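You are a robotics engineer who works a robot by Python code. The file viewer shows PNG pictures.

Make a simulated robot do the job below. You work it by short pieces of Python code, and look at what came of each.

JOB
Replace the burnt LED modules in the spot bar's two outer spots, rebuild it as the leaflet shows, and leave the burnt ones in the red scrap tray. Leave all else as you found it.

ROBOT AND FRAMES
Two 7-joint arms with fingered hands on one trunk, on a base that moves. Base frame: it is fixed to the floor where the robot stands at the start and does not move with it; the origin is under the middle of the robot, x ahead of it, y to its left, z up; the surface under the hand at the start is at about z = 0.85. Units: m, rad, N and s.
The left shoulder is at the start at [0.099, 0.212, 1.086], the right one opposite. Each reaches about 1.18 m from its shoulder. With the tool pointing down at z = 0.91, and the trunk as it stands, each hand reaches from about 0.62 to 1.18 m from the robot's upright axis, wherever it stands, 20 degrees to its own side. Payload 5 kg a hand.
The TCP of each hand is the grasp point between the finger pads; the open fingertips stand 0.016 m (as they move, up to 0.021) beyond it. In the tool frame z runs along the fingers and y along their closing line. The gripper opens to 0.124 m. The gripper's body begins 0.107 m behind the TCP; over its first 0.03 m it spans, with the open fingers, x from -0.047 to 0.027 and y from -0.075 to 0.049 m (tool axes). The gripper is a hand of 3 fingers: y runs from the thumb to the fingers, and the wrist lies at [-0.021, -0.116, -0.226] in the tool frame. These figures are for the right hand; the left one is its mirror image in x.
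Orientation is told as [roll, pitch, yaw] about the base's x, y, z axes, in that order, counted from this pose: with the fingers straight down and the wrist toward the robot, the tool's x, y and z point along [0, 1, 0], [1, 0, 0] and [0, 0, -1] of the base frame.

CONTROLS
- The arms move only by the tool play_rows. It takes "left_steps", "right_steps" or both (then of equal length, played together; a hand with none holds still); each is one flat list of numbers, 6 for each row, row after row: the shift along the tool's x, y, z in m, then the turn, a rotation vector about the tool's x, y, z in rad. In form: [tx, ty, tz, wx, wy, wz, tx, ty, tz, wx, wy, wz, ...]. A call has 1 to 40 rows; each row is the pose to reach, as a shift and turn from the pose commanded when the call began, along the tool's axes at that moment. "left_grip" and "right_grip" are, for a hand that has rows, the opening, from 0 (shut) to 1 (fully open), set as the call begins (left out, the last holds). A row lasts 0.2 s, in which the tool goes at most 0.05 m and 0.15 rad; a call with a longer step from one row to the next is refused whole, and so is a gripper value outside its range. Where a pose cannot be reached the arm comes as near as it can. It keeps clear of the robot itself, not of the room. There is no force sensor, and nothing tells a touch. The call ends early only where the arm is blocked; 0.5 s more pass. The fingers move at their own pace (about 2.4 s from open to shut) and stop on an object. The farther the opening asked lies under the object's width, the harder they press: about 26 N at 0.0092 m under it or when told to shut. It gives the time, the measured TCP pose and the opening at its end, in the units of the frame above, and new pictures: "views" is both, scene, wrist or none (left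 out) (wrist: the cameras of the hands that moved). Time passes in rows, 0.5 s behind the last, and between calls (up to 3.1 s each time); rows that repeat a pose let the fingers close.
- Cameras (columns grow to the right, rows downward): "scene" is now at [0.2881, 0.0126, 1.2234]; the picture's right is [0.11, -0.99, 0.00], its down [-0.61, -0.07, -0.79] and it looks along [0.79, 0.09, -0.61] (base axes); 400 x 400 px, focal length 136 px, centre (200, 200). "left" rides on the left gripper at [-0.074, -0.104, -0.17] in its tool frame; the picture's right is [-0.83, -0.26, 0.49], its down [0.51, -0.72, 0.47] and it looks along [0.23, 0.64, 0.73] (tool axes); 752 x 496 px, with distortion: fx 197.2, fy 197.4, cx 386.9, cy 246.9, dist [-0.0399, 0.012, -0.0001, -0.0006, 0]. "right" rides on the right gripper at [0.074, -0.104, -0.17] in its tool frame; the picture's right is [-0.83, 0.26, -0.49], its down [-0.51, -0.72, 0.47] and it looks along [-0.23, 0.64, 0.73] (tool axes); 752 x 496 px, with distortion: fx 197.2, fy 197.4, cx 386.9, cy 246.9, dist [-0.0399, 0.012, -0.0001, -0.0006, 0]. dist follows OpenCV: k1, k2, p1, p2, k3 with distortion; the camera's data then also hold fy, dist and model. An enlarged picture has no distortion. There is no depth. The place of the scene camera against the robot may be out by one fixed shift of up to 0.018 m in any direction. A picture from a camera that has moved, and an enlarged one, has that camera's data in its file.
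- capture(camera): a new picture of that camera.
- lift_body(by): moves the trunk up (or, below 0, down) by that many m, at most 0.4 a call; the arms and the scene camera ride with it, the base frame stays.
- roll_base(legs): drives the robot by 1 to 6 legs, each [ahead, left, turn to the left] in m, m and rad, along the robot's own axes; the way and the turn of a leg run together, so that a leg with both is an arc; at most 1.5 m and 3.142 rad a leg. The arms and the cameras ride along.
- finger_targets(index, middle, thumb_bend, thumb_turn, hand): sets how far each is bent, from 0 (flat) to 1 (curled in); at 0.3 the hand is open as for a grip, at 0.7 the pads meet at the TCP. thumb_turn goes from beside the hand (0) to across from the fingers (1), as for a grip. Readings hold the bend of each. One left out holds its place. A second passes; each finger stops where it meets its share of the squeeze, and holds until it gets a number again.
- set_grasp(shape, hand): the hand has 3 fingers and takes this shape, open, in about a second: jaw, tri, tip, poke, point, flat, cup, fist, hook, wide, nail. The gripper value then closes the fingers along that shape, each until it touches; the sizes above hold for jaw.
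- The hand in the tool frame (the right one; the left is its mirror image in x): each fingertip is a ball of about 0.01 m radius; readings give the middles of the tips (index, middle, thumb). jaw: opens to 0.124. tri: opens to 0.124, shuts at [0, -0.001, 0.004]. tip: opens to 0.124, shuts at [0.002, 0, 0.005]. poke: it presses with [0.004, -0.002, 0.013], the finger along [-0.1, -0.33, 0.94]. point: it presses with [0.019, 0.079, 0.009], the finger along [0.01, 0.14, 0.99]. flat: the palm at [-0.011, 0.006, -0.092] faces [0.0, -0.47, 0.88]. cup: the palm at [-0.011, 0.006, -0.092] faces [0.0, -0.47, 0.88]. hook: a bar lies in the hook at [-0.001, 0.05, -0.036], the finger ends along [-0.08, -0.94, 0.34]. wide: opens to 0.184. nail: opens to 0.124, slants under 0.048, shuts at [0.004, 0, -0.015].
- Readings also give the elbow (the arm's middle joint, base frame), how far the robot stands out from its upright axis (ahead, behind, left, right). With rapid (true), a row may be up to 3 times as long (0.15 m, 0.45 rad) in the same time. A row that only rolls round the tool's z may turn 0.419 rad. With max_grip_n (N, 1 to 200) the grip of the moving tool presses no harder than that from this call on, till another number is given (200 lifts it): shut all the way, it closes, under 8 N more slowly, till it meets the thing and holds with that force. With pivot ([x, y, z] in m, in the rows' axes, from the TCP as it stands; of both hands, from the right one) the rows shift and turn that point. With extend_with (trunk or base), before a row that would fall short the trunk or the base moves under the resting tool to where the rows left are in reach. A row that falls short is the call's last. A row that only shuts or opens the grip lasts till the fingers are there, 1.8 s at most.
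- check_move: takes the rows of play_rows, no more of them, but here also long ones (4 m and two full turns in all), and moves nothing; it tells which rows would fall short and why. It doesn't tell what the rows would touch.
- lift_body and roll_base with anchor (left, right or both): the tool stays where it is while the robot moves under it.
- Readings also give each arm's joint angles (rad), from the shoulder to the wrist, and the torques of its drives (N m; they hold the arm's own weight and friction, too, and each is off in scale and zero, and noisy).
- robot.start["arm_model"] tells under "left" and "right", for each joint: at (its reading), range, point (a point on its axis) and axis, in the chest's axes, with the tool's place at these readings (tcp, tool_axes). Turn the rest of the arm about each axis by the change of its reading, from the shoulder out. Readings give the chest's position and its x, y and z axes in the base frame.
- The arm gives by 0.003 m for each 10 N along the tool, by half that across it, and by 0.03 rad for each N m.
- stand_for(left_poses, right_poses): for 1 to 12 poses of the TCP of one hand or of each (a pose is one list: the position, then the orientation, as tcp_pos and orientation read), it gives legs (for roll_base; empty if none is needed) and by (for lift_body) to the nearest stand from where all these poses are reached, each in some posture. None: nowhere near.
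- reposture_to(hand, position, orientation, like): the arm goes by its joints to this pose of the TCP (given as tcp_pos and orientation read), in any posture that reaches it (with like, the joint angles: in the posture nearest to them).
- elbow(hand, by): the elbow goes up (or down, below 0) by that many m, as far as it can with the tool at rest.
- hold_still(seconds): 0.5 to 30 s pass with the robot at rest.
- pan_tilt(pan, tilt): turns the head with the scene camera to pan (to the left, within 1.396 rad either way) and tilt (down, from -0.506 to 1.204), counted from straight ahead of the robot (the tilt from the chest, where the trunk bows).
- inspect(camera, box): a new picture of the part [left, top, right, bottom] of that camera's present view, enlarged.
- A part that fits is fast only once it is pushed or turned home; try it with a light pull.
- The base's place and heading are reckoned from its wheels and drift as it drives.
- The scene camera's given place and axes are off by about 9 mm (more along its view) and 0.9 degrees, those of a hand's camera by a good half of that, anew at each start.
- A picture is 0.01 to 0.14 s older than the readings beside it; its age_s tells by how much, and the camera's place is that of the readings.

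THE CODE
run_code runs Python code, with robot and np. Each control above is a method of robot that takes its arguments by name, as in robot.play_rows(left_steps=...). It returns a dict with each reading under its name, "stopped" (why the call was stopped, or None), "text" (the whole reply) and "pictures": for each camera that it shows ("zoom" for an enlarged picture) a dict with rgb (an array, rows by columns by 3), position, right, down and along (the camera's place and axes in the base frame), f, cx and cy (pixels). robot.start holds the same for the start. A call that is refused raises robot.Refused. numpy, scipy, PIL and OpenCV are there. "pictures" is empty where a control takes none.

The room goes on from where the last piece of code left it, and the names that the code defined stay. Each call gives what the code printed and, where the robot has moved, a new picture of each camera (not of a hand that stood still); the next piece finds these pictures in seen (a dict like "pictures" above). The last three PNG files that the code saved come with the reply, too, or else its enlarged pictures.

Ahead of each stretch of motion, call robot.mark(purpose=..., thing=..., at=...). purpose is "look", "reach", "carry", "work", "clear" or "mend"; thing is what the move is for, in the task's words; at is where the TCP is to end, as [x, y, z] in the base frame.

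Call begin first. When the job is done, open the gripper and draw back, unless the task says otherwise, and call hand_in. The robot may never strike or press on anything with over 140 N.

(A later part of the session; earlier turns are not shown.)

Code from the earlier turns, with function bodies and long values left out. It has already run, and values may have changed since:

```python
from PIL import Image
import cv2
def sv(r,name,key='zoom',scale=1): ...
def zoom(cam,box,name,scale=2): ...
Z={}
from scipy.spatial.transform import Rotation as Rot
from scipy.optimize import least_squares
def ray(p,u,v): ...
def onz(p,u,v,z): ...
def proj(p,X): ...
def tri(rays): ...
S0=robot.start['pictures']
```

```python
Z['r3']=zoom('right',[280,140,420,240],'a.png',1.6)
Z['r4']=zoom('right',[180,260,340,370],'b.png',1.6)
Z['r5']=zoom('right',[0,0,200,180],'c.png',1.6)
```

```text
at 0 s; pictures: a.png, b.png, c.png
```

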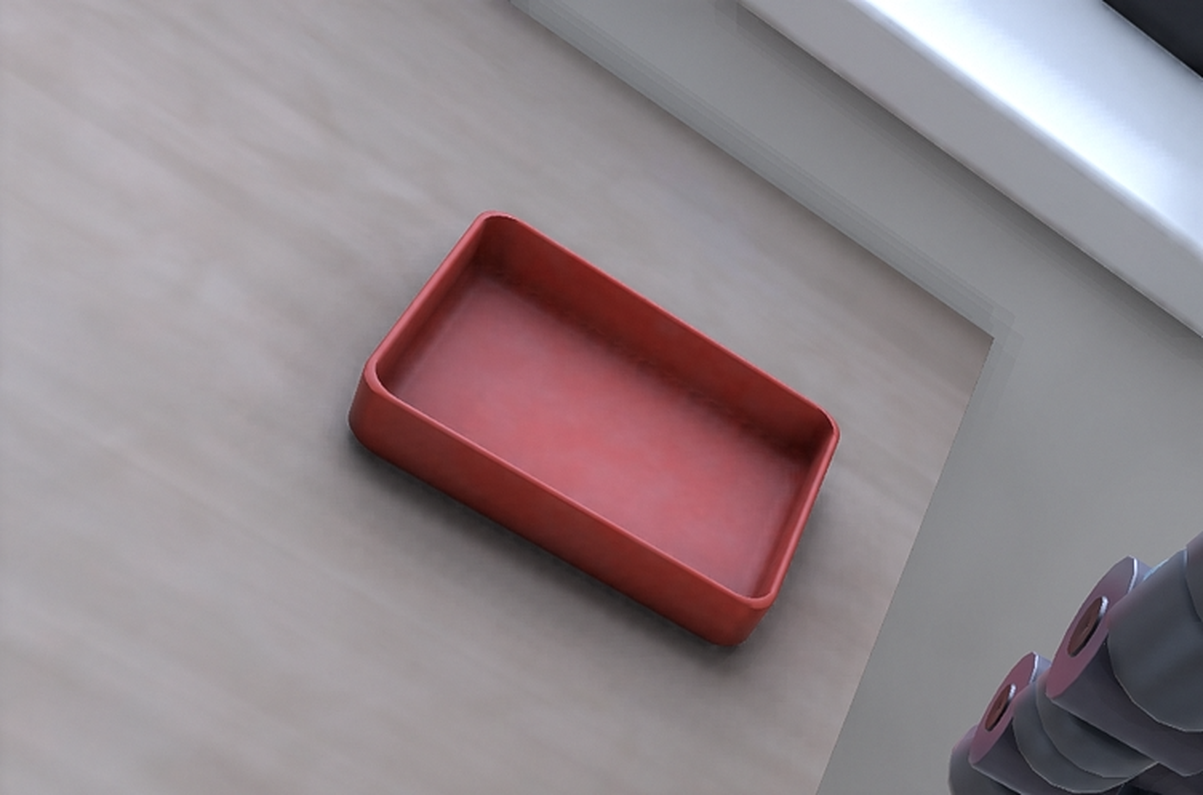

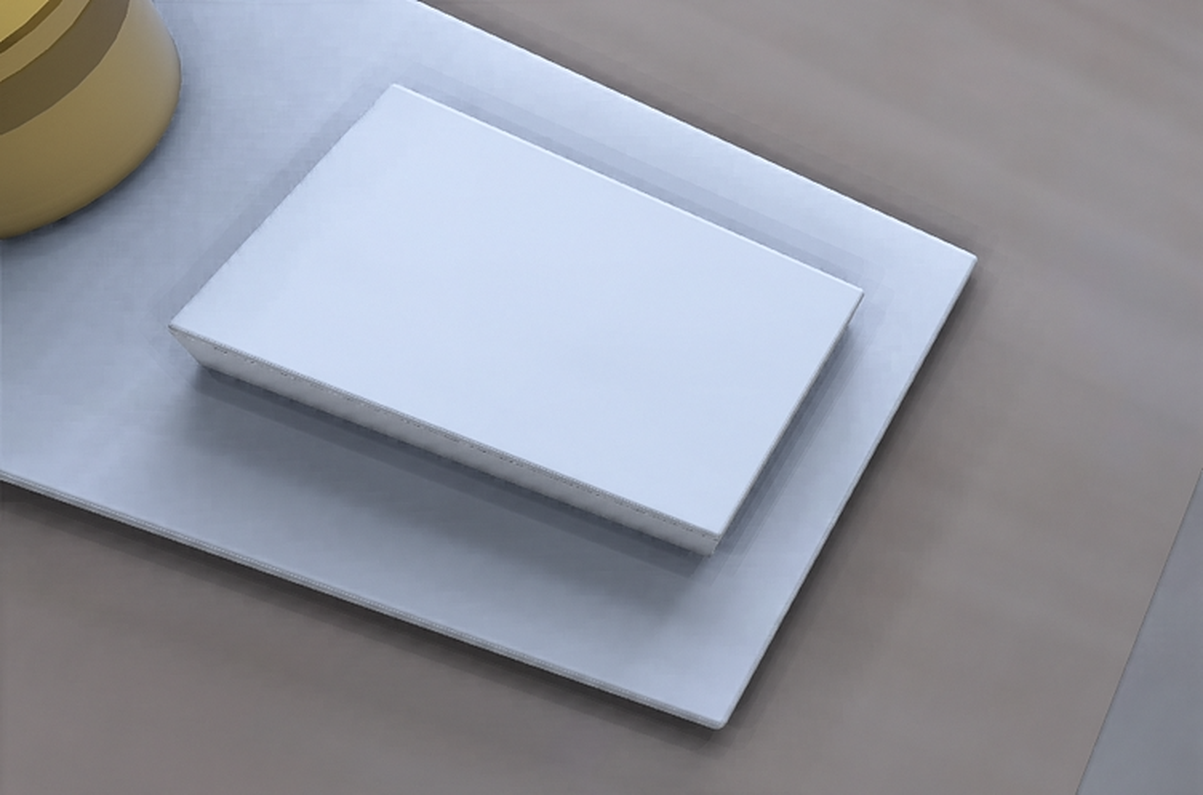

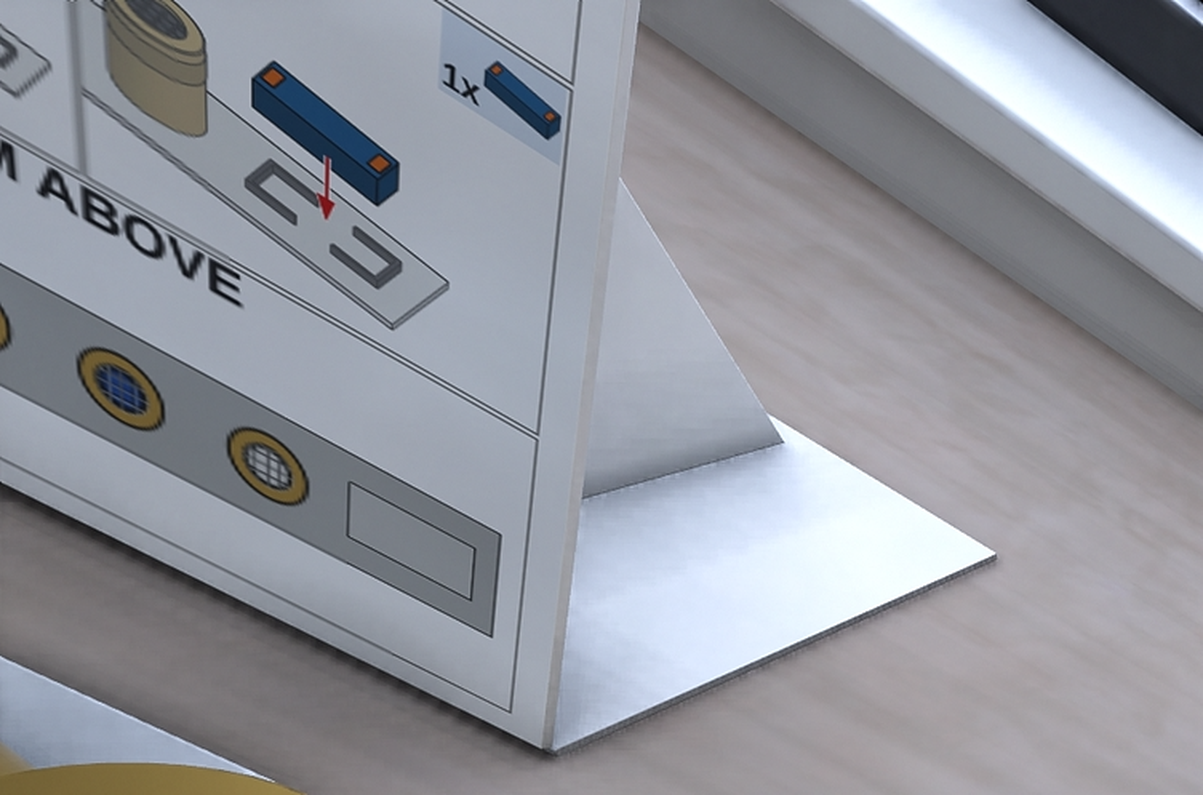

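```python
Z['l4']=zoom('left',[445,225,571,308],'a.png',1.6)
Z['s5']=zoom('scene',[200,140,300,240],'b.png',2.5)
Z['r6']=zoom('right',[330,170,520,390],'c.png',1.6)
print(robot.start['arm_model']['right'])
for poses in ([[0.58,-0.07,0.87,0,0,0],[0.58,-0.07,1.0,0,0,0],[0.72,-0.2,0.85,0,0,0],[0.87,-0.2,0.9,0,0,0]],):
    print(robot.stand_for(right_poses=poses)['text'])
print(robot.stand_for(left_poses=[[0.58,0.13,0.87,0,0,0],[0.58,0.13,1.0,0,0,0],[0.52,0.27,0.85,0,0,0],[0.87,-0.2,0.9,0,0,-0.5]])['text'])
print(robot.stand_for(right_poses=[[0.58,0.13,0.87,0,0,0],[0.58,0.13,1.0,0,0,0],[0.52,0.27,0.85,0,0,0.5],[0.87,-0.2,0.9,0,0,0],[0.58,-0.07,0.87,0,0,0]])['text'])
```

```text
{'at': [1.6736, 1.08333, -0.49114, 2.26561, -1.95128, 1.81636, -2.28149], 'range': [[-1.15192, 2.96706], [-0.40143, 2.56563], [-2.56563, 2.56563], [0.03491, 2.51327], [-2.86234, 2.86234], [-2.00713, 2.00713], [-3.00197, 3.00197]], 'point': [[0.02, -0.128, 0.0], [0.02, -0.2117, 0.0], [0.0869, -0.3385, 0.0069], [0.2546, -0.6265, 0.056], [0.2679, -0.5418, 0.174], [0.253, -0.321, 0.377], [0.3057, -0.3211, 0.3611]], 'axis': [[0.0, -1.0, 0.0], [0.1026, 0.0, -0.9947], [0.466, -0.8835, 0.0481], [-0.8234, -0.4131, 0.3891], [-0.0495, 0.7353, 0.6759], [-0.2192, 0.6523, -0.7256], [0.9572, -0.0002, -0.2894]], 'slides': [False, False, False, False, False, False, False], 'tcp': [0.4796, -0.2998, 0.2633], 'tool_axes': [[0.0002, 1.0, -0.0001], [0.8072, 0.0, 0.5903], [0.5903, -0.0002, -0.8072]]}
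legs: []
by: 0.0
legs: [[0.0, -0.15, 0.0]]
by: 0.0
legs: []
by: 0.0
at 0 s; pictures: scene, a.png, b.png, c.png
```

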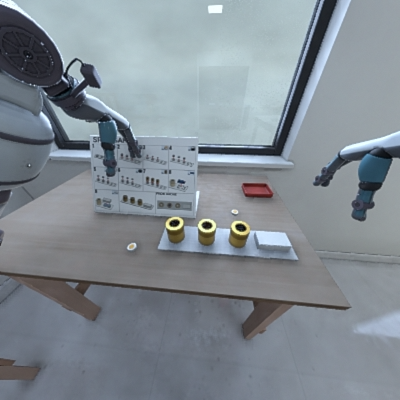

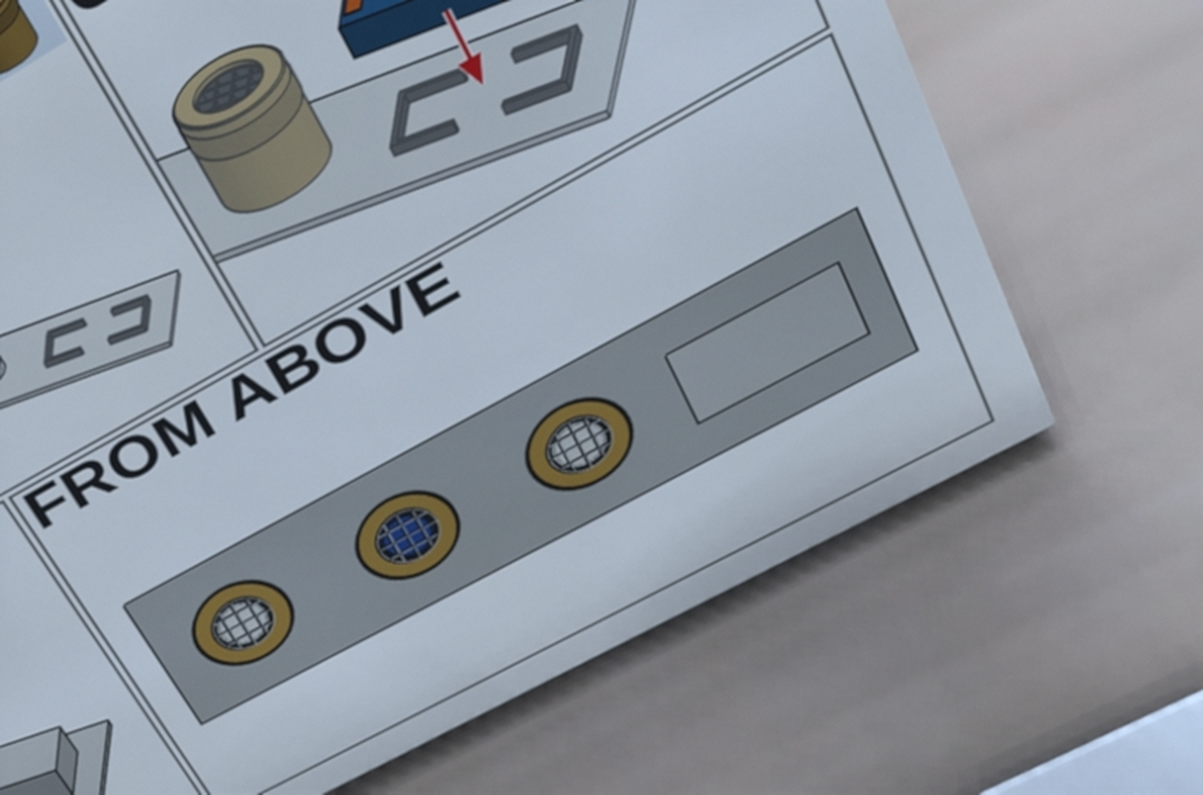

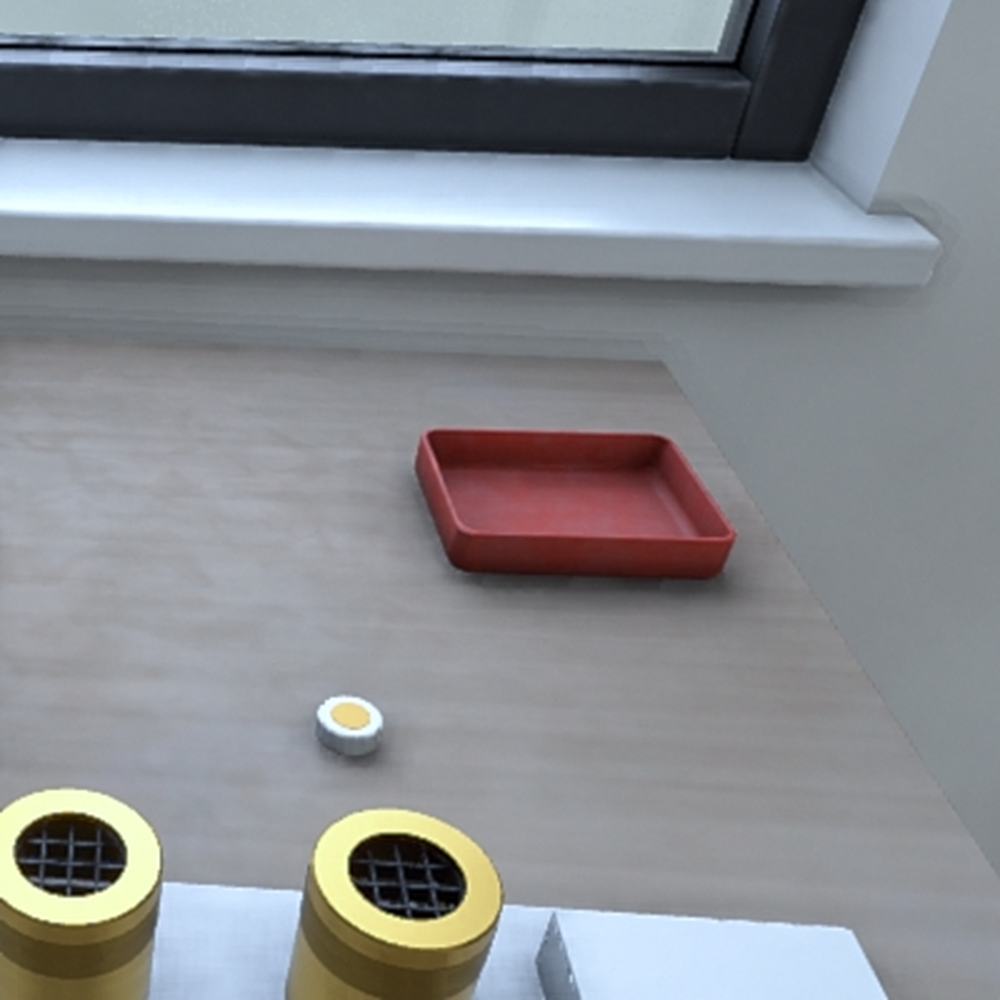

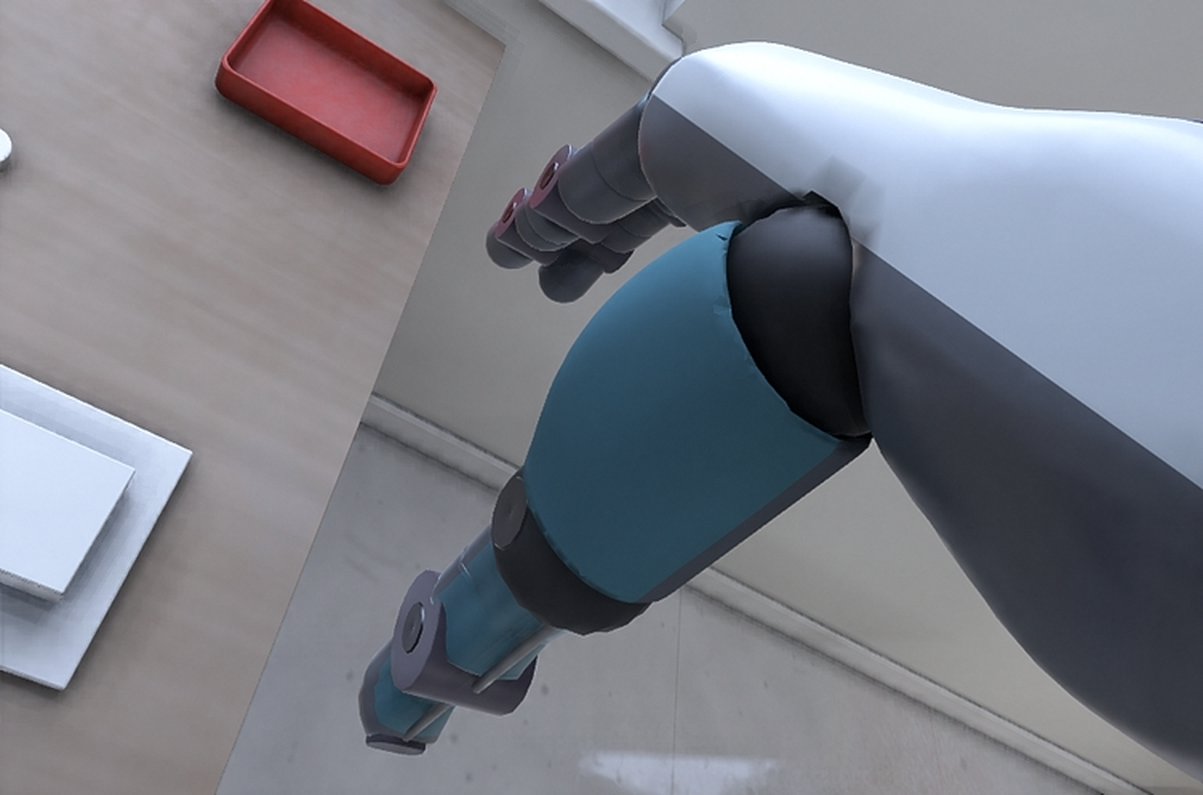

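```python
OBS=[]  # (name, cam, pic, u, v, sigma_px)
def ob(name,key,u,v,sig=1.5):
    cam={'s':'scene','l':'left','r':'right'}[key[0]]
    sc=2.5 if cam=='scene' else 1.6
    OBS.append((name,cam,Z[key],u/sc,v/sc,sig/sc if cam!='scene' else sig/1.6))
ob('ledB','l2',653,641);ob('ledB','r1',975,121);ob('ledB','s2',225,471)
ob('ledA','l1',156,691);ob('ledA','s4',397,694)
ob('pNL','s1',39,727,3);ob('pNL','l1',491,553,3)
ob('pFL','l1',173,134,3)
ob('pNR','s3',902,818,3);ob('pNR','r4',721,727,3)
ob('pFR','r4',977,257,3)
for n,a,b in zip(['b1','b2','b3','b4'],[(261,391),(703,417),(806,616),(319,582)],[(394,84),(863,290),(719,535),(170,325)]):
    ob(n,'s3',*a,3);ob(n,'r4',*b,2)
for n,a,b,c in zip(['f0','f1','f2','f3','f4','f5','f6'],[(571,241),(551,33),(548,159),(411,58),(529,64),(527,126),(410,120)],
    [(545,303),(533,113),(525,222),(372,57),(507,127),(502,183),(370,116)],[(993,420),(858,208),(918,350),(666,355),(839,262),(870,333),(698,424)]):
    ob(n,'s1',*a);ob(n,'r2',*b);ob(n,'l4',*c)
ob('f7','s1',34,8);ob('f7','l4',124,606);ob('f8','s1',33,129);ob('f8','l4',202,724)
ob('tFR','l2',389,71,3);ob('tFR','r3',994,338,3);ob('tFR','s5',664,361,3)
ob('gM','s1',778,393,3);ob('gM','l3',746,499,3);ob('gM','r2',161,466,4)
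ob('gL','s1',298,359,3);ob('gL','l1',582,207,3)
ob('gR','s2',304,724,3);ob('gR','r1',374,378,3)
def corr(p,e):
    # e: 3 rot, 3 trans in camera axes
    R=np.stack([p['right'],p['down'],p['along']],1)
    U,_,Vt=np.linalg.svd(R);R=U@Vt
    R2=R@Rot.from_rotvec(e[:3]).as_matrix()
    q=dict(p);q['right'],q['down'],q['along']=R2.T;q['position']=np.array(p['position'])+R@e[3:]
    return q
CAMS=['scene','left','right']
SIG={'scene':np.r_[[0.009]*3,0.009,0.009,0.012],'left':np.r_[[0.005]*3,[0.003]*3],'right':np.r_[[0.005]*3,[0.003]*3]}
LEVEL=[['ledA','ledB'],['pNL','pFL','pNR','pFR'],['b1','b2','b3','b4'],['gL','gM','gR']]
PTS={}
def BA(extra=None,verbose=True):
    global E,PTS,BARES
    names=sorted(set(o[0] for o in OBS))
    X0=[]
    for n in names:
        rs=[ray(o[2],o[3],o[4]) for o in OBS if o[0]==n]
        if n in PTS: X0.append(PTS[n])
        elif len(rs)>1: X0.append(tri(rs)[0])
        else: o,d=rs[0]; X0.append(o+d*(0.84-o[2])/d[2])
    def unpack(x): return {c:x[6*i:6*i+6] for i,c in enumerate(CAMS)},{n:x[18+3*i:21+3*i] for i,n in enumerate(names)}
    def f(x):
        e,P=unpack(x);r=[];cache={}
        for n,c,p,u,v,s in OBS:
            if id(p) not in cache: cache[id(p)]=corr(p,e[c])
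            r+=list((proj(cache[id(p)],P[n])[0]-[u,v])/s)
        for c in CAMS: r+=list(e[c]/SIG[c])
        for L in LEVEL:
            L=[n for n in L if n in P]
            for n in L[1:]: r.append((P[n][2]-P[L[0]][2])/0.0004)
        if extra: r+=list(extra(e,P))
        return np.array(r)
    s=least_squares(f,np.r_[np.zeros(18),np.ravel(X0)],x_scale=0.005,loss='soft_l1',f_scale=2)
    E,PTS=unpack(s.x); BARES=s
    cov=np.linalg.inv(s.jac.T@s.jac); sd=np.sqrt(np.diag(cov)); sE,sP=unpack(sd)
    if verbose:
        for c in CAMS: print(c,E[c],'+-',sE[c])
        for n in names: print(n,PTS[n],'+-',sP[n])
        r=s.fun[:2*len(OBS)].reshape(-1,2)
        print('rms',np.sqrt((r**2).mean()),[(OBS[i][0],OBS[i][1],r[i].round(1).tolist()) for i in range(len(OBS)) if np.abs(r[i]).max()>2.5])
BA()
```

```text
scene [ 0.0077  0.0038 -0.0029 -0.0085 -0.0115  0.0032] +- [0.0046 0.0046 0.0028 0.003  0.0033 0.0031]
left [ 0.0005  0.0041  0.0017 -0.0006 -0.0002 -0.0036] +- [0.0036 0.0045 0.0033 0.0029 0.0024 0.0028]
right [ 0.0016 -0.0006 -0.0022 -0.0009  0.0012  0.0038] +- [0.0039 0.0037 0.0035 0.0027 0.0027 0.0028]
b1 [ 0.6116 -0.1292  0.878 ] +- [0.0029 0.0027 0.0046]
b2 [ 0.6144 -0.2236  0.8781] +- [0.0029 0.0033 0.0046]
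b3 [ 0.5644 -0.2251  0.878 ] +- [0.0028 0.0033 0.0046]
b4 [ 0.5617 -0.1305  0.878 ] +- [0.0027 0.0027 0.0046]
f0 [0.6816 0.0908 0.8548] +- [0.0032 0.0025 0.0049]
f1 [0.7082 0.0984 0.9029] +- [0.0033 0.0025 0.0044]
f2 [0.6921 0.0979 0.8739] +- [0.0033 0.0026 0.0047]
f3 [0.7032 0.1353 0.8954] +- [0.0033 0.0027 0.0045]
f4 [0.7042 0.1042 0.8957] +- [0.0033 0.0026 0.0045]
f5 [0.6959 0.104  0.8812] +- [0.0033 0.0026 0.0046]
f6 [0.695  0.1352 0.8808] +- [0.0033 0.0027 0.0047]
f7 [0.7041 0.2375 0.9023] +- [0.0034 0.0034 0.0047]
f8 [0.6877 0.237  0.8739] +- [0.0033 0.0034 0.0049]
gL [0.5795 0.1321 0.9134] +- [0.0027 0.0027 0.0042]
gM [0.5828 0.0312 0.9135] +- [0.0027 0.0024 0.0042]
gR [ 0.5849 -0.0704  0.9134] +- [0.0027 0.0024 0.0043]
ledA [0.5233 0.2626 0.8549] +- [0.0028 0.0036 0.0049]
ledB [ 0.7285 -0.0767  0.8549] +- [0.0036 0.0025 0.0049]
pFL [0.6285 0.1833 0.8505] +- [0.0031 0.0031 0.0049]
pFR [ 0.6402 -0.2414  0.8505] +- [0.0032 0.0035 0.0049]
pNL [0.528  0.1804 0.8505] +- [0.0028 0.003  0.0049]
pNR [ 0.5394 -0.244   0.8505] +- [0.0028 0.0035 0.0049]
tFR [ 1.0988 -0.3029  0.8439] +- [0.0082 0.0048 0.0057]
rms 0.27481170132344407 []
at 0 s; pictures: none, as the robot has not moved
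```

```python
R0=np.array([[0,1,0],[1,0,0],[0,0,-1]],float).T
def Rof(rpy): return Rot.from_euler('xyz',rpy).as_matrix()@R0
def rpyof(R): return Rot.from_matrix(R@R0.T).as_euler('xyz')
LAST=robot.start
def meas(h,r=None):
    r=r or LAST
    return np.array(r[h+'_tcp_pos'],float),Rof(r[h+'_orientation'])
CMD={h:meas(h) for h in('left','right')}
def rel(h,poses):
    p0,Rr=CMD[h];out=[]
    for p,R in poses: out+=list(Rr.T@(np.array(p)-p0))+list(Rot.from_matrix(Rr.T@R).as_rotvec())
    return [float(x) for x in out]
def chk(h,pl):
    return robot.check_move(**{h+'_steps':rel(h,[(p[:3],Rof([0,0,p[3]])) for p in pl])})['text']
for dx in (0,0.06,0.12):
  for yaw in (0,0.4):
    print('R',dx,yaw,chk('right',[[0.585+dx,-0.07,1.0,yaw],[0.585+dx,-0.07,0.87,yaw],[0.585+dx,-0.07,1.02,yaw],[0.72+dx,-0.2,0.86,yaw],[0.87+dx,-0.2,0.9,yaw]]))
    print('L',dx,yaw,chk('left',[[0.58+dx,0.13,1.0,-yaw],[0.58+dx,0.13,0.87,-yaw],[0.58+dx,0.13,1.02,-yaw],[0.523+dx,0.263,0.86,-yaw],[0.523+dx,0.263,0.96,-yaw],[0.6+dx,-0.07,1.0,-yaw-0.3],[0.87+dx,-0.2,0.9,-yaw-0.3]]))
```

```text
R 0 0 every row is in reach
right fingertips at the last pose, as now bent (base frame): [[0.941, -0.191, 0.895], [0.942, -0.216, 0.894], [0.798, -0.2, 0.898]]
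L 0 0 left hand would fall short: row 4, 5, 6 (row 4: joint 4 at its end (1 is at the shoulder); short by 0.125 m and 0.0 rad; another posture of the arm reaches the last pose; with extend_with the robot looks for a place from which the rows are in reach)
left fingertips at the last pose, as now bent (base frame): [[0.935, -0.23, 0.897], [0.942, -0.206, 0.896], [0.801, -0.179, 0.899]]
R 0 0.4 every row is in reach
right fingertips at the last pose, as now bent (base frame): [[0.932, -0.164, 0.895], [0.943, -0.187, 0.894], [0.804, -0.228, 0.898]]
L 0 0.4 left hand would fall short: row 4, 5 (row 4: joint 4 at its end (1 is at the shoulder); short by 0.054 m and 0.0 rad; another posture of the arm reaches the last pose; with extend_with the robot looks for a place from which the rows are in reach)
left fingertips at the last pose, as now bent (base frame): [[0.918, -0.253, 0.897], [0.934, -0.234, 0.896], [0.815, -0.154, 0.898]]
R 0.06 0 every row is in reach
right fingertips at the last pose, as now bent (base frame): [[1.001, -0.191, 0.895], [1.002, -0.216, 0.894], [0.858, -0.2, 0.897]]
L 0.06 0 every row is in reach
left fingertips at the last pose, as now bent (base frame): [[0.995, -0.23, 0.897], [1.002, -0.206, 0.896], [0.861, -0.179, 0.899]]
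R 0.06 0.4 every row is in reach
right fingertips at the last pose, as now bent (base frame): [[0.992, -0.164, 0.895], [1.003, -0.187, 0.894], [0.864, -0.228, 0.897]]
L 0.06 0.4 every row is in reach
left fingertips at the last pose, as now bent (base frame): [[0.978, -0.253, 0.897], [0.994, -0.234, 0.896], [0.875, -0.154, 0.898]]
R 0.12 0 every row is in reach
right fingertips at the last pose, as now bent (base frame): [[1.061, -0.191, 0.895], [1.062, -0.216, 0.894], [0.918, -0.2, 0.897]]
L 0.12 0 every row is in reach
left fingertips at the last pose, as now bent (base frame): [[1.055, -0.23, 0.897], [1.062, -0.206, 0.896], [0.921, -0.179, 0.899]]
R 0.12 0.4 every row is in reach
right fingertips at the last pose, as now bent (base frame): [[1.052, -0.164, 0.895], [1.063, -0.187, 0.894], [0.924, -0.228, 0.897]]
L 0.12 0.4 every row is in reach
left fingertips at the last pose, as now bent (base frame): [[1.038, -0.253, 0.897], [1.054, -0.234, 0.896], [0.935, -0.154, 0.898]]
at 0 s; pictures: scene
```

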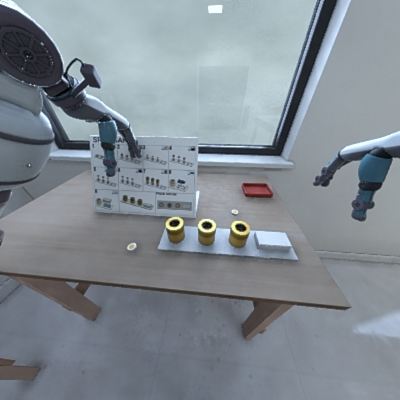

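```python
from scipy.ndimage import map_coordinates, gaussian_filter
from PIL import ImageDraw
def C(p,cam): return corr(p,E[cam])
def circ(c,r,a): return np.stack([c[0]+r*np.cos(a),c[1]+r*np.sin(a),np.full_like(a,c[2])],1)
def overlay(p,cam,circles=(),pts=(),name='a.png',scale=None,crop=None):
    q=C(p,cam); I=Image.fromarray(p['rgb'].astype(np.uint8)); scale=scale or (2.5 if cam=='scene' else 1.6)
    I=I.resize((int(I.width*scale),int(I.height*scale)),Image.LANCZOS); d=ImageDraw.Draw(I)
    for c in circles:
        for u,v in proj(q,circ(c[:3],c[3],np.linspace(0,2*np.pi,60,endpoint=False)))*scale: d.ellipse([u-1,v-1,u+1,v+1],fill=(255,0,0))
    for X in pts:
        u,v=proj(q,X)[0]*scale; d.line([u-6,v,u+6,v],fill=(0,255,0)); d.line([u,v-6,u,v+6],fill=(0,255,0))
    if crop: I=I.crop(crop)
    I.save(name); return I
def fitc(views,z=None,r=None,x0=None):
    # views: list of (pic,cam,[(u,v) in displayed px],scale)
    rays=[ray(C(p,cam),u/sc,v/sc) for p,cam,uv,sc in views for u,v in uv]
    def un(x):
        x=list(x); cx,cy=x[:2]; k=2
        if z is None: zz=x[k];k+=1
        else: zz=z
        rr=x[k] if r is None else r
        return cx,cy,zz,rr
    def f(x):
        cx,cy,zz,rr=un(x)
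        return [np.hypot(*((o+d*(zz-o[2])/d[2])[:2]-[cx,cy]))-rr for o,d in rays]
    z0=z if z is not None else (x0[2] if x0 is not None else 0.88)
    P=np.array([o+d*(z0-o[2])/d[2] for o,d in rays]); i=list(P.mean(0)[:2])+([z0] if z is None else [])+([0.02] if r is None else [])
    s=least_squares(f,i,x_scale=0.01); return np.array(un(s.x)),float(np.sqrt(np.mean(s.fun**2)))
print('hole R',fitc([(Z['s2'],'scene',[(221,700),(285,646),(398,728),(335,776),(250,751),(365,675)],2.5),(Z['r1'],'right',[(203,385),(380,281),(507,356),(330,458),(260,310),(450,429)],1.6)],x0=[0,0,0.916]))
print('outer R',fitc([(Z['s2'],'scene',[(285,610),(453,740),(163,705),(400,652)],2.5),(Z['r1'],'right',[(100,400),(400,235),(560,288),(200,278)],1.6)],x0=[0,0,0.916]))
print('bottom R',fitc([(Z['r1'],'right',[(430,629),(662,478),(560,603),(340,607),(630,550)],1.6)],z=0.8505))
print('LED B',fitc([(Z['r1'],'right',[(921,120),(970,87),(1028,128),(978,157)],1.6)],z=0.854))
print('LED B bottom',onz(C(Z['r1'],'right'),977/1.6,177/1.6,0.845))
for uv in [(487,211),(838,428),(765,606),(366,372)]: print('tray',onz(C(Z['r3'],'right'),uv[0]/1.6,uv[1]/1.6,0.869))
print(tri([ray(C(Z['r3'],'right'),370/1.6,380/1.6),ray(C(Z['s2'],'scene'),392/2.5,196/2.5),ray(C(Z['l2'],'left'),510/1.6,369/1.6)]))
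for uv in [(350,308),(2,273),(200,293)]: print('edge',onz(C(S0['scene'],'scene'),*uv,0.845))
print('leaflet top',tri([ray(C(S0['scene'],'scene'),198.5,137.5),ray(C(S0['left'],'left'),482,85)]))

from scipy.spatial.transform import Slerp
def plan(h,wps,acc=0.012,start=None):
    """wps: (pos, yaw or R, max step per row, blend radius). Returns rows of (p,R)."""
    p0,Rr=start or CMD[h]
    P=[np.array(p0)]+[np.array(w[0],float) for w in wps]
    Rs=[Rr]+[(Rof([0,0,w[1]]) if np.isscalar(w[1]) else w[1]) for w in wps]
    V=[w[2] for w in wps]; B=[0]+[(w[3] if len(w)>3 else 0) for w in wps]; n=len(wps)
    L=[max(np.linalg.norm(P[i+1]-P[i]),1e-6) for i in range(n)]
    def lin(t):
        i=min(int(t),n-1);return P[i]+(P[i+1]-P[i])*(t-i)
    ts=np.linspace(0,n,400*n+1); pts=[]
    for t in ts:
        k=int(round(t)); p=lin(t)
        if 0<k<n and B[k]>0:
            a=min(B[k]/L[k-1],0.5); b=min(B[k]/L[k],0.5)
            if k-a<t<k+b:
                s=0.5*(t-(k-a))/a if t<k else 0.5+0.5*(t-k)/b
                p=(1-s)**2*lin(k-a)+2*s*(1-s)*P[k]+s*s*lin(k+b)
        pts.append(p)
    pts=np.array(pts); rots=Slerp(np.arange(n+1),Rot.from_matrix(np.array(Rs)))(ts)
    ds=np.maximum(np.linalg.norm(np.diff(pts,axis=0),axis=1),(rots[:-1].inv()*rots[1:]).magnitude()*0.35)+1e-9
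    v=np.array([V[min(int(t-1e-9),n-1)] if t>0 else V[0] for t in ts]); v[0]=v[-1]=0.0005
    for k in range(1,n):
        if B[k]==0:
            c=(P[k]-P[k-1])@(P[k+1]-P[k])/L[k-1]/L[k]
            if c<0.95: v[400*k]=min(v[400*k],0.004)
    for i in range(1,len(v)): v[i]=min(v[i],np.sqrt(v[i-1]**2+2*acc*ds[i-1]))
    for i in range(len(v)-2,-1,-1): v[i]=min(v[i],np.sqrt(v[i+1]**2+2*acc*ds[i]))
    T=np.r_[0,np.cumsum(ds/(0.5*(v[1:]+v[:-1])))]; N=max(1,int(np.ceil(T[-1])))
    tt=np.interp(np.arange(1,N+1)*T[-1]/N,T,np.arange(len(T)))
    return [(np.array([np.interp(t,np.arange(len(T)),pts[:,j]) for j in range(3)]),rots[int(round(t))].as_matrix()) for t in tt]
LOG=[]
def show(h='right'):
    p,Rr=meas(h); print('t',LAST['time_s'],'tcp',p,'rpy',LAST[h+'_orientation'],'err',p-CMD[h][0],'w',LAST[h+'_gripper_width'],'stopped',LAST['stopped'])
    print(' tips',LAST[h+'_fingertips'],'bend',LAST[h+'_bend']);print(' q',LAST[h+'_joint angles'],'tau',LAST[h+'_joint torques'],'elbow',LAST[h+'_elbow'],'chest',LAST['chest position'])
def play(h,rows,grip=None,**kw):
    global LAST
    assert len(rows)<=40,len(rows)
    a={h+'_steps':rel(h,rows)}
    if grip is not None: a[h+'_grip']=float(grip)
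    LAST=robot.play_rows(**a,**kw); LOG.append({k:v for k,v in LAST.items() if k!='pictures'})
    CMD[h]=rows[-1] if not LAST['stopped'] else meas(h)
    show(h); return LAST
def go(h,wps,grip=None,acc=0.012,hold=0,**kw):
    rows=plan(h,wps,acc); return play(h,rows+[rows[-1]]*hold,grip,**kw)
YAW=0.35
rows=plan('right',[([0.585,-0.07,0.985],YAW,0.045)])
print(len(rows),robot.check_move(right_steps=rel('right',rows))['text'])
print(chk('right',[[0.585,-0.07,0.985,YAW],[0.585,-0.07,0.865,YAW],[0.585,-0.07,1.0,YAW],[0.715,-0.19,1.0,YAW],[0.715,-0.19,0.87,YAW],[0.715,0,0.87,YAW],[0.58,0.132,1.0,YAW],[0.58,0.132,0.86,YAW],[0.523,0.263,0.86,YAW]]))
```

```text
hole R (array([ 0.5848, -0.0702,  0.9178,  0.0174]), 0.0002549447186889892)
outer R (array([ 0.585 , -0.0703,  0.9166,  0.0286]), 0.00020458343180281574)
bottom R (array([ 0.5853, -0.07  ,  0.8505,  0.0281]), 0.0002615388323345447)
LED B (array([ 0.7289, -0.0765,  0.854 ,  0.0131]), 0.00015512586431719327)
LED B bottom [ 0.7178 -0.0847  0.845 ]
tray [ 0.9453 -0.1316  0.869 ]
tray [ 0.9554 -0.2605  0.869 ]
tray [ 0.8627 -0.2661  0.869 ]
tray [ 0.8548 -0.1378  0.869 ]
(array([ 0.8546, -0.1395,  0.8671]), [0.00022828045737861678, 0.0005689050390573169, 0.0003931778350666694])
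edge [ 0.4337 -0.3121  0.845 ]
edge [0.4104 0.5781 0.845 ]
edge [0.4245 0.0347 0.845 ]
leaflet top (array([0.8264, 0.0868, 1.113 ]), [0.0002814696353325954, 0.00028146963533266])
9 every row is in reach
right fingertips at the last pose, as now bent (base frame): [[0.649, -0.037, 0.98], [0.658, -0.061, 0.979], [0.518, -0.095, 0.983]]
every row is in reach
right fingertips at the last pose, as now bent (base frame): [[0.587, 0.296, 0.855], [0.596, 0.272, 0.854], [0.456, 0.238, 0.858]]
at 0 s; pictures: scene
```

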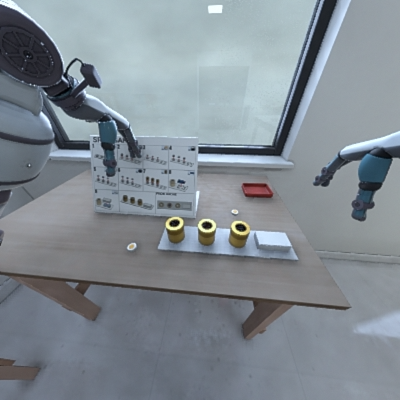

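```python
robot.mark(purpose='reach',thing='brass sleeve of the right spot',at=[0.585,-0.069,0.895])
go('right',[([0.585,-0.069,0.965],YAW,0.045)],grip=0.68)
Z['r7']=zoom('right',[270,230,460,400],'a.png',1.6)
Z['r8']=zoom('right',[150,90,400,255],'b.png',1.6)
Z['s6']=zoom('scene',[205,185,272,252],'c.png',2.5)
```

```text
t 2.4 tcp [ 0.5854 -0.0691  0.9647] rpy [-0.005, 0.002, 0.349] err [ 0.0004 -0.0001 -0.0003] w 0.0858 stopped None
 tips [[0.0077, 0.0518, 0.0049], [-0.015, 0.0523, 0.0049], [-0.0003, -0.0525, 0.0034]] bend [0.43, 0.43, 0.42, 0.99]
 q [1.862, 0.754, -0.904, 2.386, -2.046, 1.761, -2.115] tau [31.72, 5.39, 13.32, -0.37, -1.01, -0.86, 0.2] elbow [0.4536, -0.5227, 0.9866] chest [0.0824, 0.0012, 1.0983]
at 2 s; pictures: scene, right, a.png, b.png, c.png
```

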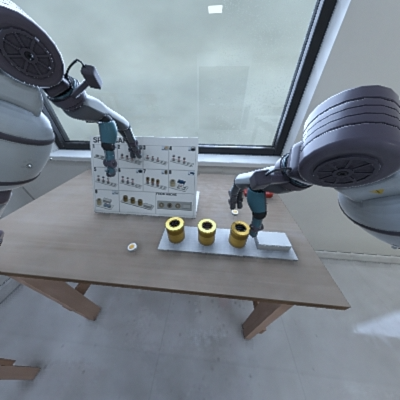

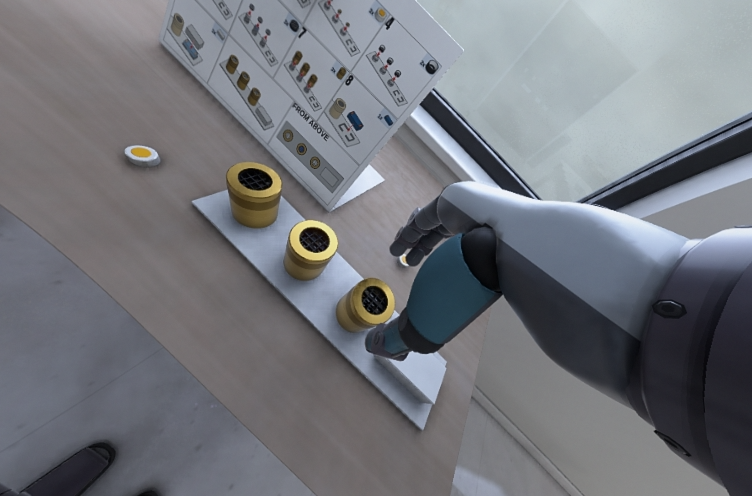

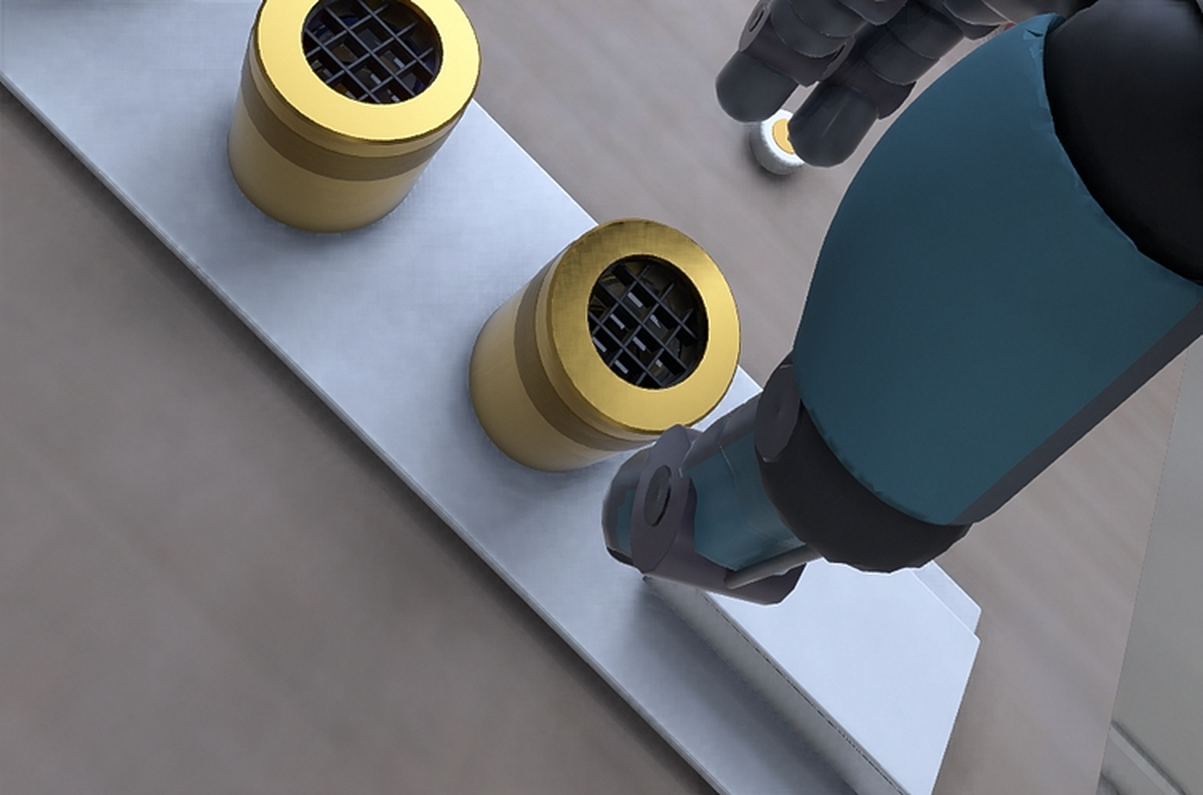

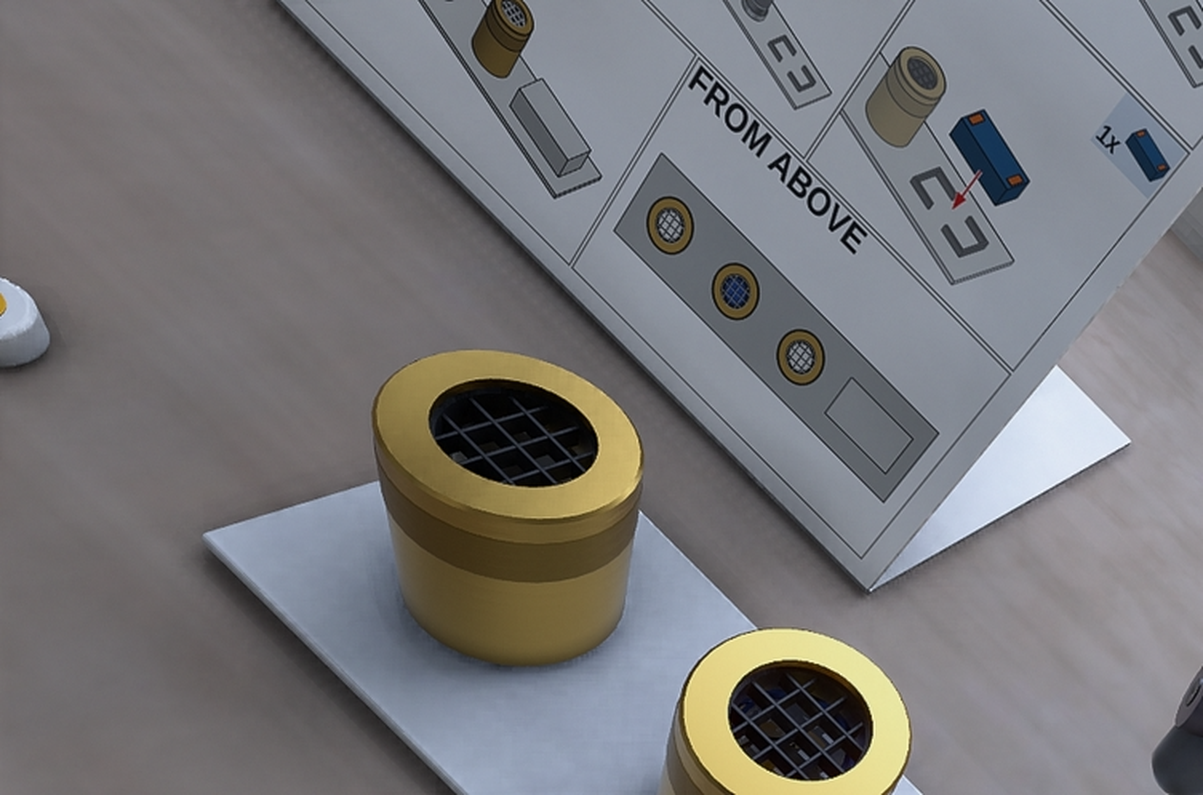

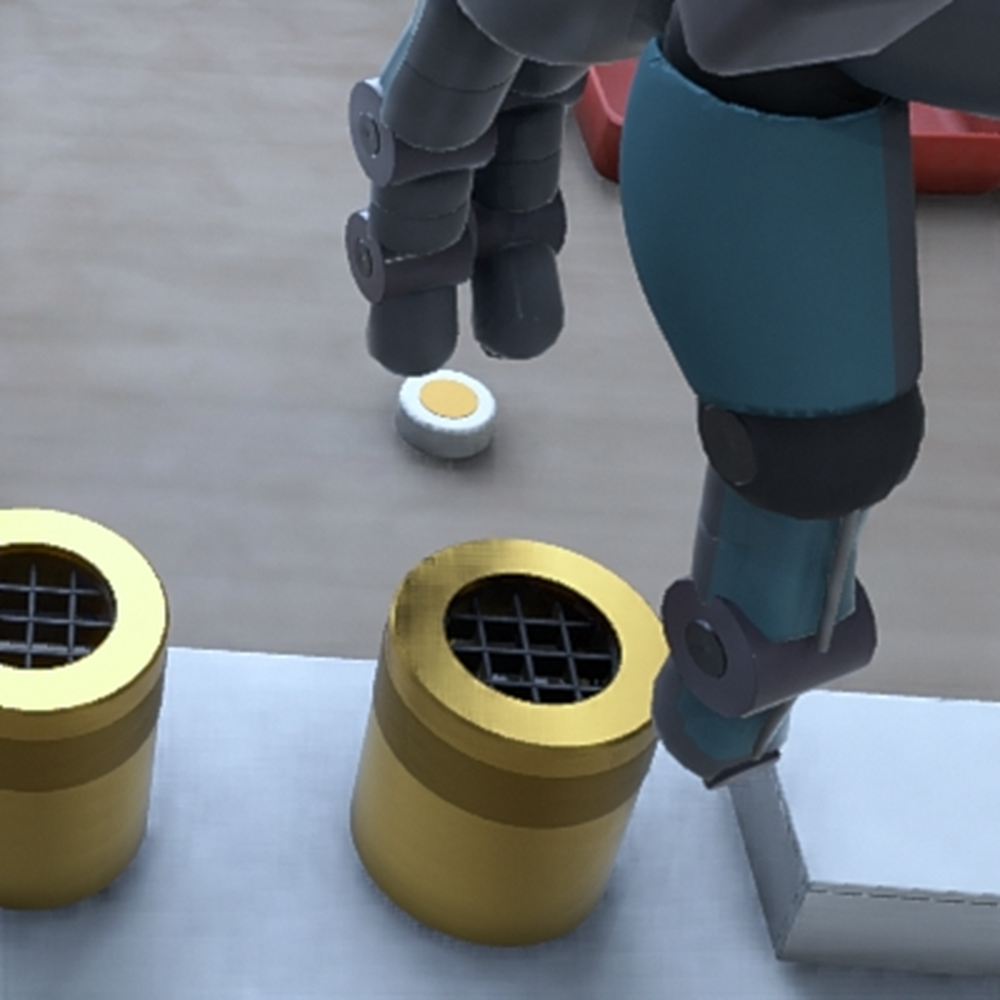

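```python
ob('gR','r7',641,323,3);ob('gM','r7',371,54,3);ob('gM','r8',800,726,3);ob('gL','r8',513,441,3)
ob('pNL','r8',203,538,3)
for n,a in zip(['f0','f1','f2','f3','f4','f5','f6','f7','f8'],[(861,558),(938,433),(885,501),(851,377),(912,439),(885,473),(824,412),(662,153),(614,231)]): ob(n,'r8',*a)
ob('b3','r7',979,640,3) if False else None
KNOWN={}
def tipsW(h='right',r=None):
    r=r or LAST; p,Rr=meas(h,r); return p+np.array(r[h+'_fingertips'])@Rr.T
T=tipsW(); KNOWN['i1']=T[0];KNOWN['m1']=T[1]
ob('i1','r7',752,87,3);ob('m1','r7',826,128,3);ob('i1','s6',412,331,4);ob('m1','s6',518,313,4)
def extra(e,P):
    r=[]
    for n in KNOWN: r+=list((P[n]-KNOWN[n])/0.0007)
    return r
BA(extra)
zoom('right',[170,0,330,105],'a.png',1.6);zoom('right',[290,0,450,105],'b.png',1.6)
Z['l5']=zoom('left',[610,140,751,330],'c.png',1.6)
```

```text
scene [ 0.0079  0.0008  0.0012 -0.0089 -0.0133 -0.0005] +- [0.0041 0.0036 0.002  0.0019 0.002  0.0019]
left [-0.0007  0.0065  0.0072 -0.0031 -0.001  -0.0071] +- [0.0031 0.0045 0.0026 0.0017 0.0014 0.0026]
right [ 0.001  -0.0092  0.0033 -0.001   0.0017  0.0019] +- [0.0035 0.0026 0.0019 0.0009 0.0011 0.0024]
b1 [ 0.6082 -0.1268  0.8822] +- [0.002  0.0009 0.0024]
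b2 [ 0.6107 -0.2204  0.8822] +- [0.002  0.0009 0.0024]
b3 [ 0.5613 -0.2219  0.8822] +- [0.0018 0.0009 0.0024]
b4 [ 0.5587 -0.128   0.8821] +- [0.0019 0.0008 0.0024]
f0 [0.6781 0.0927 0.8602] +- [0.0025 0.0009 0.0023]
f1 [0.7049 0.0999 0.9078] +- [0.0026 0.0009 0.0022]
f2 [0.6888 0.0995 0.8792] +- [0.0026 0.0009 0.0023]
f3 [0.6999 0.1367 0.9007] +- [0.0026 0.001  0.0022]
f4 [0.7009 0.1057 0.9006] +- [0.0026 0.0009 0.0022]
f5 [0.6926 0.1056 0.8864] +- [0.0026 0.0009 0.0023]
f6 [0.6917 0.1368 0.8862] +- [0.0026 0.001  0.0023]
f7 [0.7012 0.2385 0.908 ] +- [0.0028 0.0013 0.0022]
f8 [0.6848 0.2382 0.8796] +- [0.0028 0.0013 0.0023]
gL [0.5768 0.1342 0.9178] +- [0.0023 0.001  0.0022]
gM [0.5799 0.0328 0.9178] +- [0.0021 0.0008 0.0022]
gR [ 0.5819 -0.0685  0.9178] +- [0.002  0.0008 0.0022]
i1 [ 0.6313 -0.0438  0.9594] +- [0.0007 0.0006 0.0007]
ledA [0.5211 0.2645 0.8597] +- [0.0023 0.0014 0.0024]
ledB [ 0.7242 -0.0744  0.8596] +- [0.0025 0.0009 0.0024]
m1 [ 0.6397 -0.0657  0.9598] +- [0.0007 0.0006 0.0006]
pFL [0.6259 0.1848 0.8549] +- [0.0026 0.0014 0.0025]
pFR [ 0.6361 -0.2378  0.8549] +- [0.0021 0.0011 0.0025]
pNL [0.5254 0.1823 0.8549] +- [0.0022 0.0012 0.0024]
pNR [ 0.5363 -0.2405  0.8549] +- [0.0018 0.0009 0.0025]
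tFR [ 1.0882 -0.2985  0.8481] +- [0.0048 0.0025 0.0033]
rms 0.36807824224752095 []
at 2 s; pictures: a.png, b.png, c.png
```

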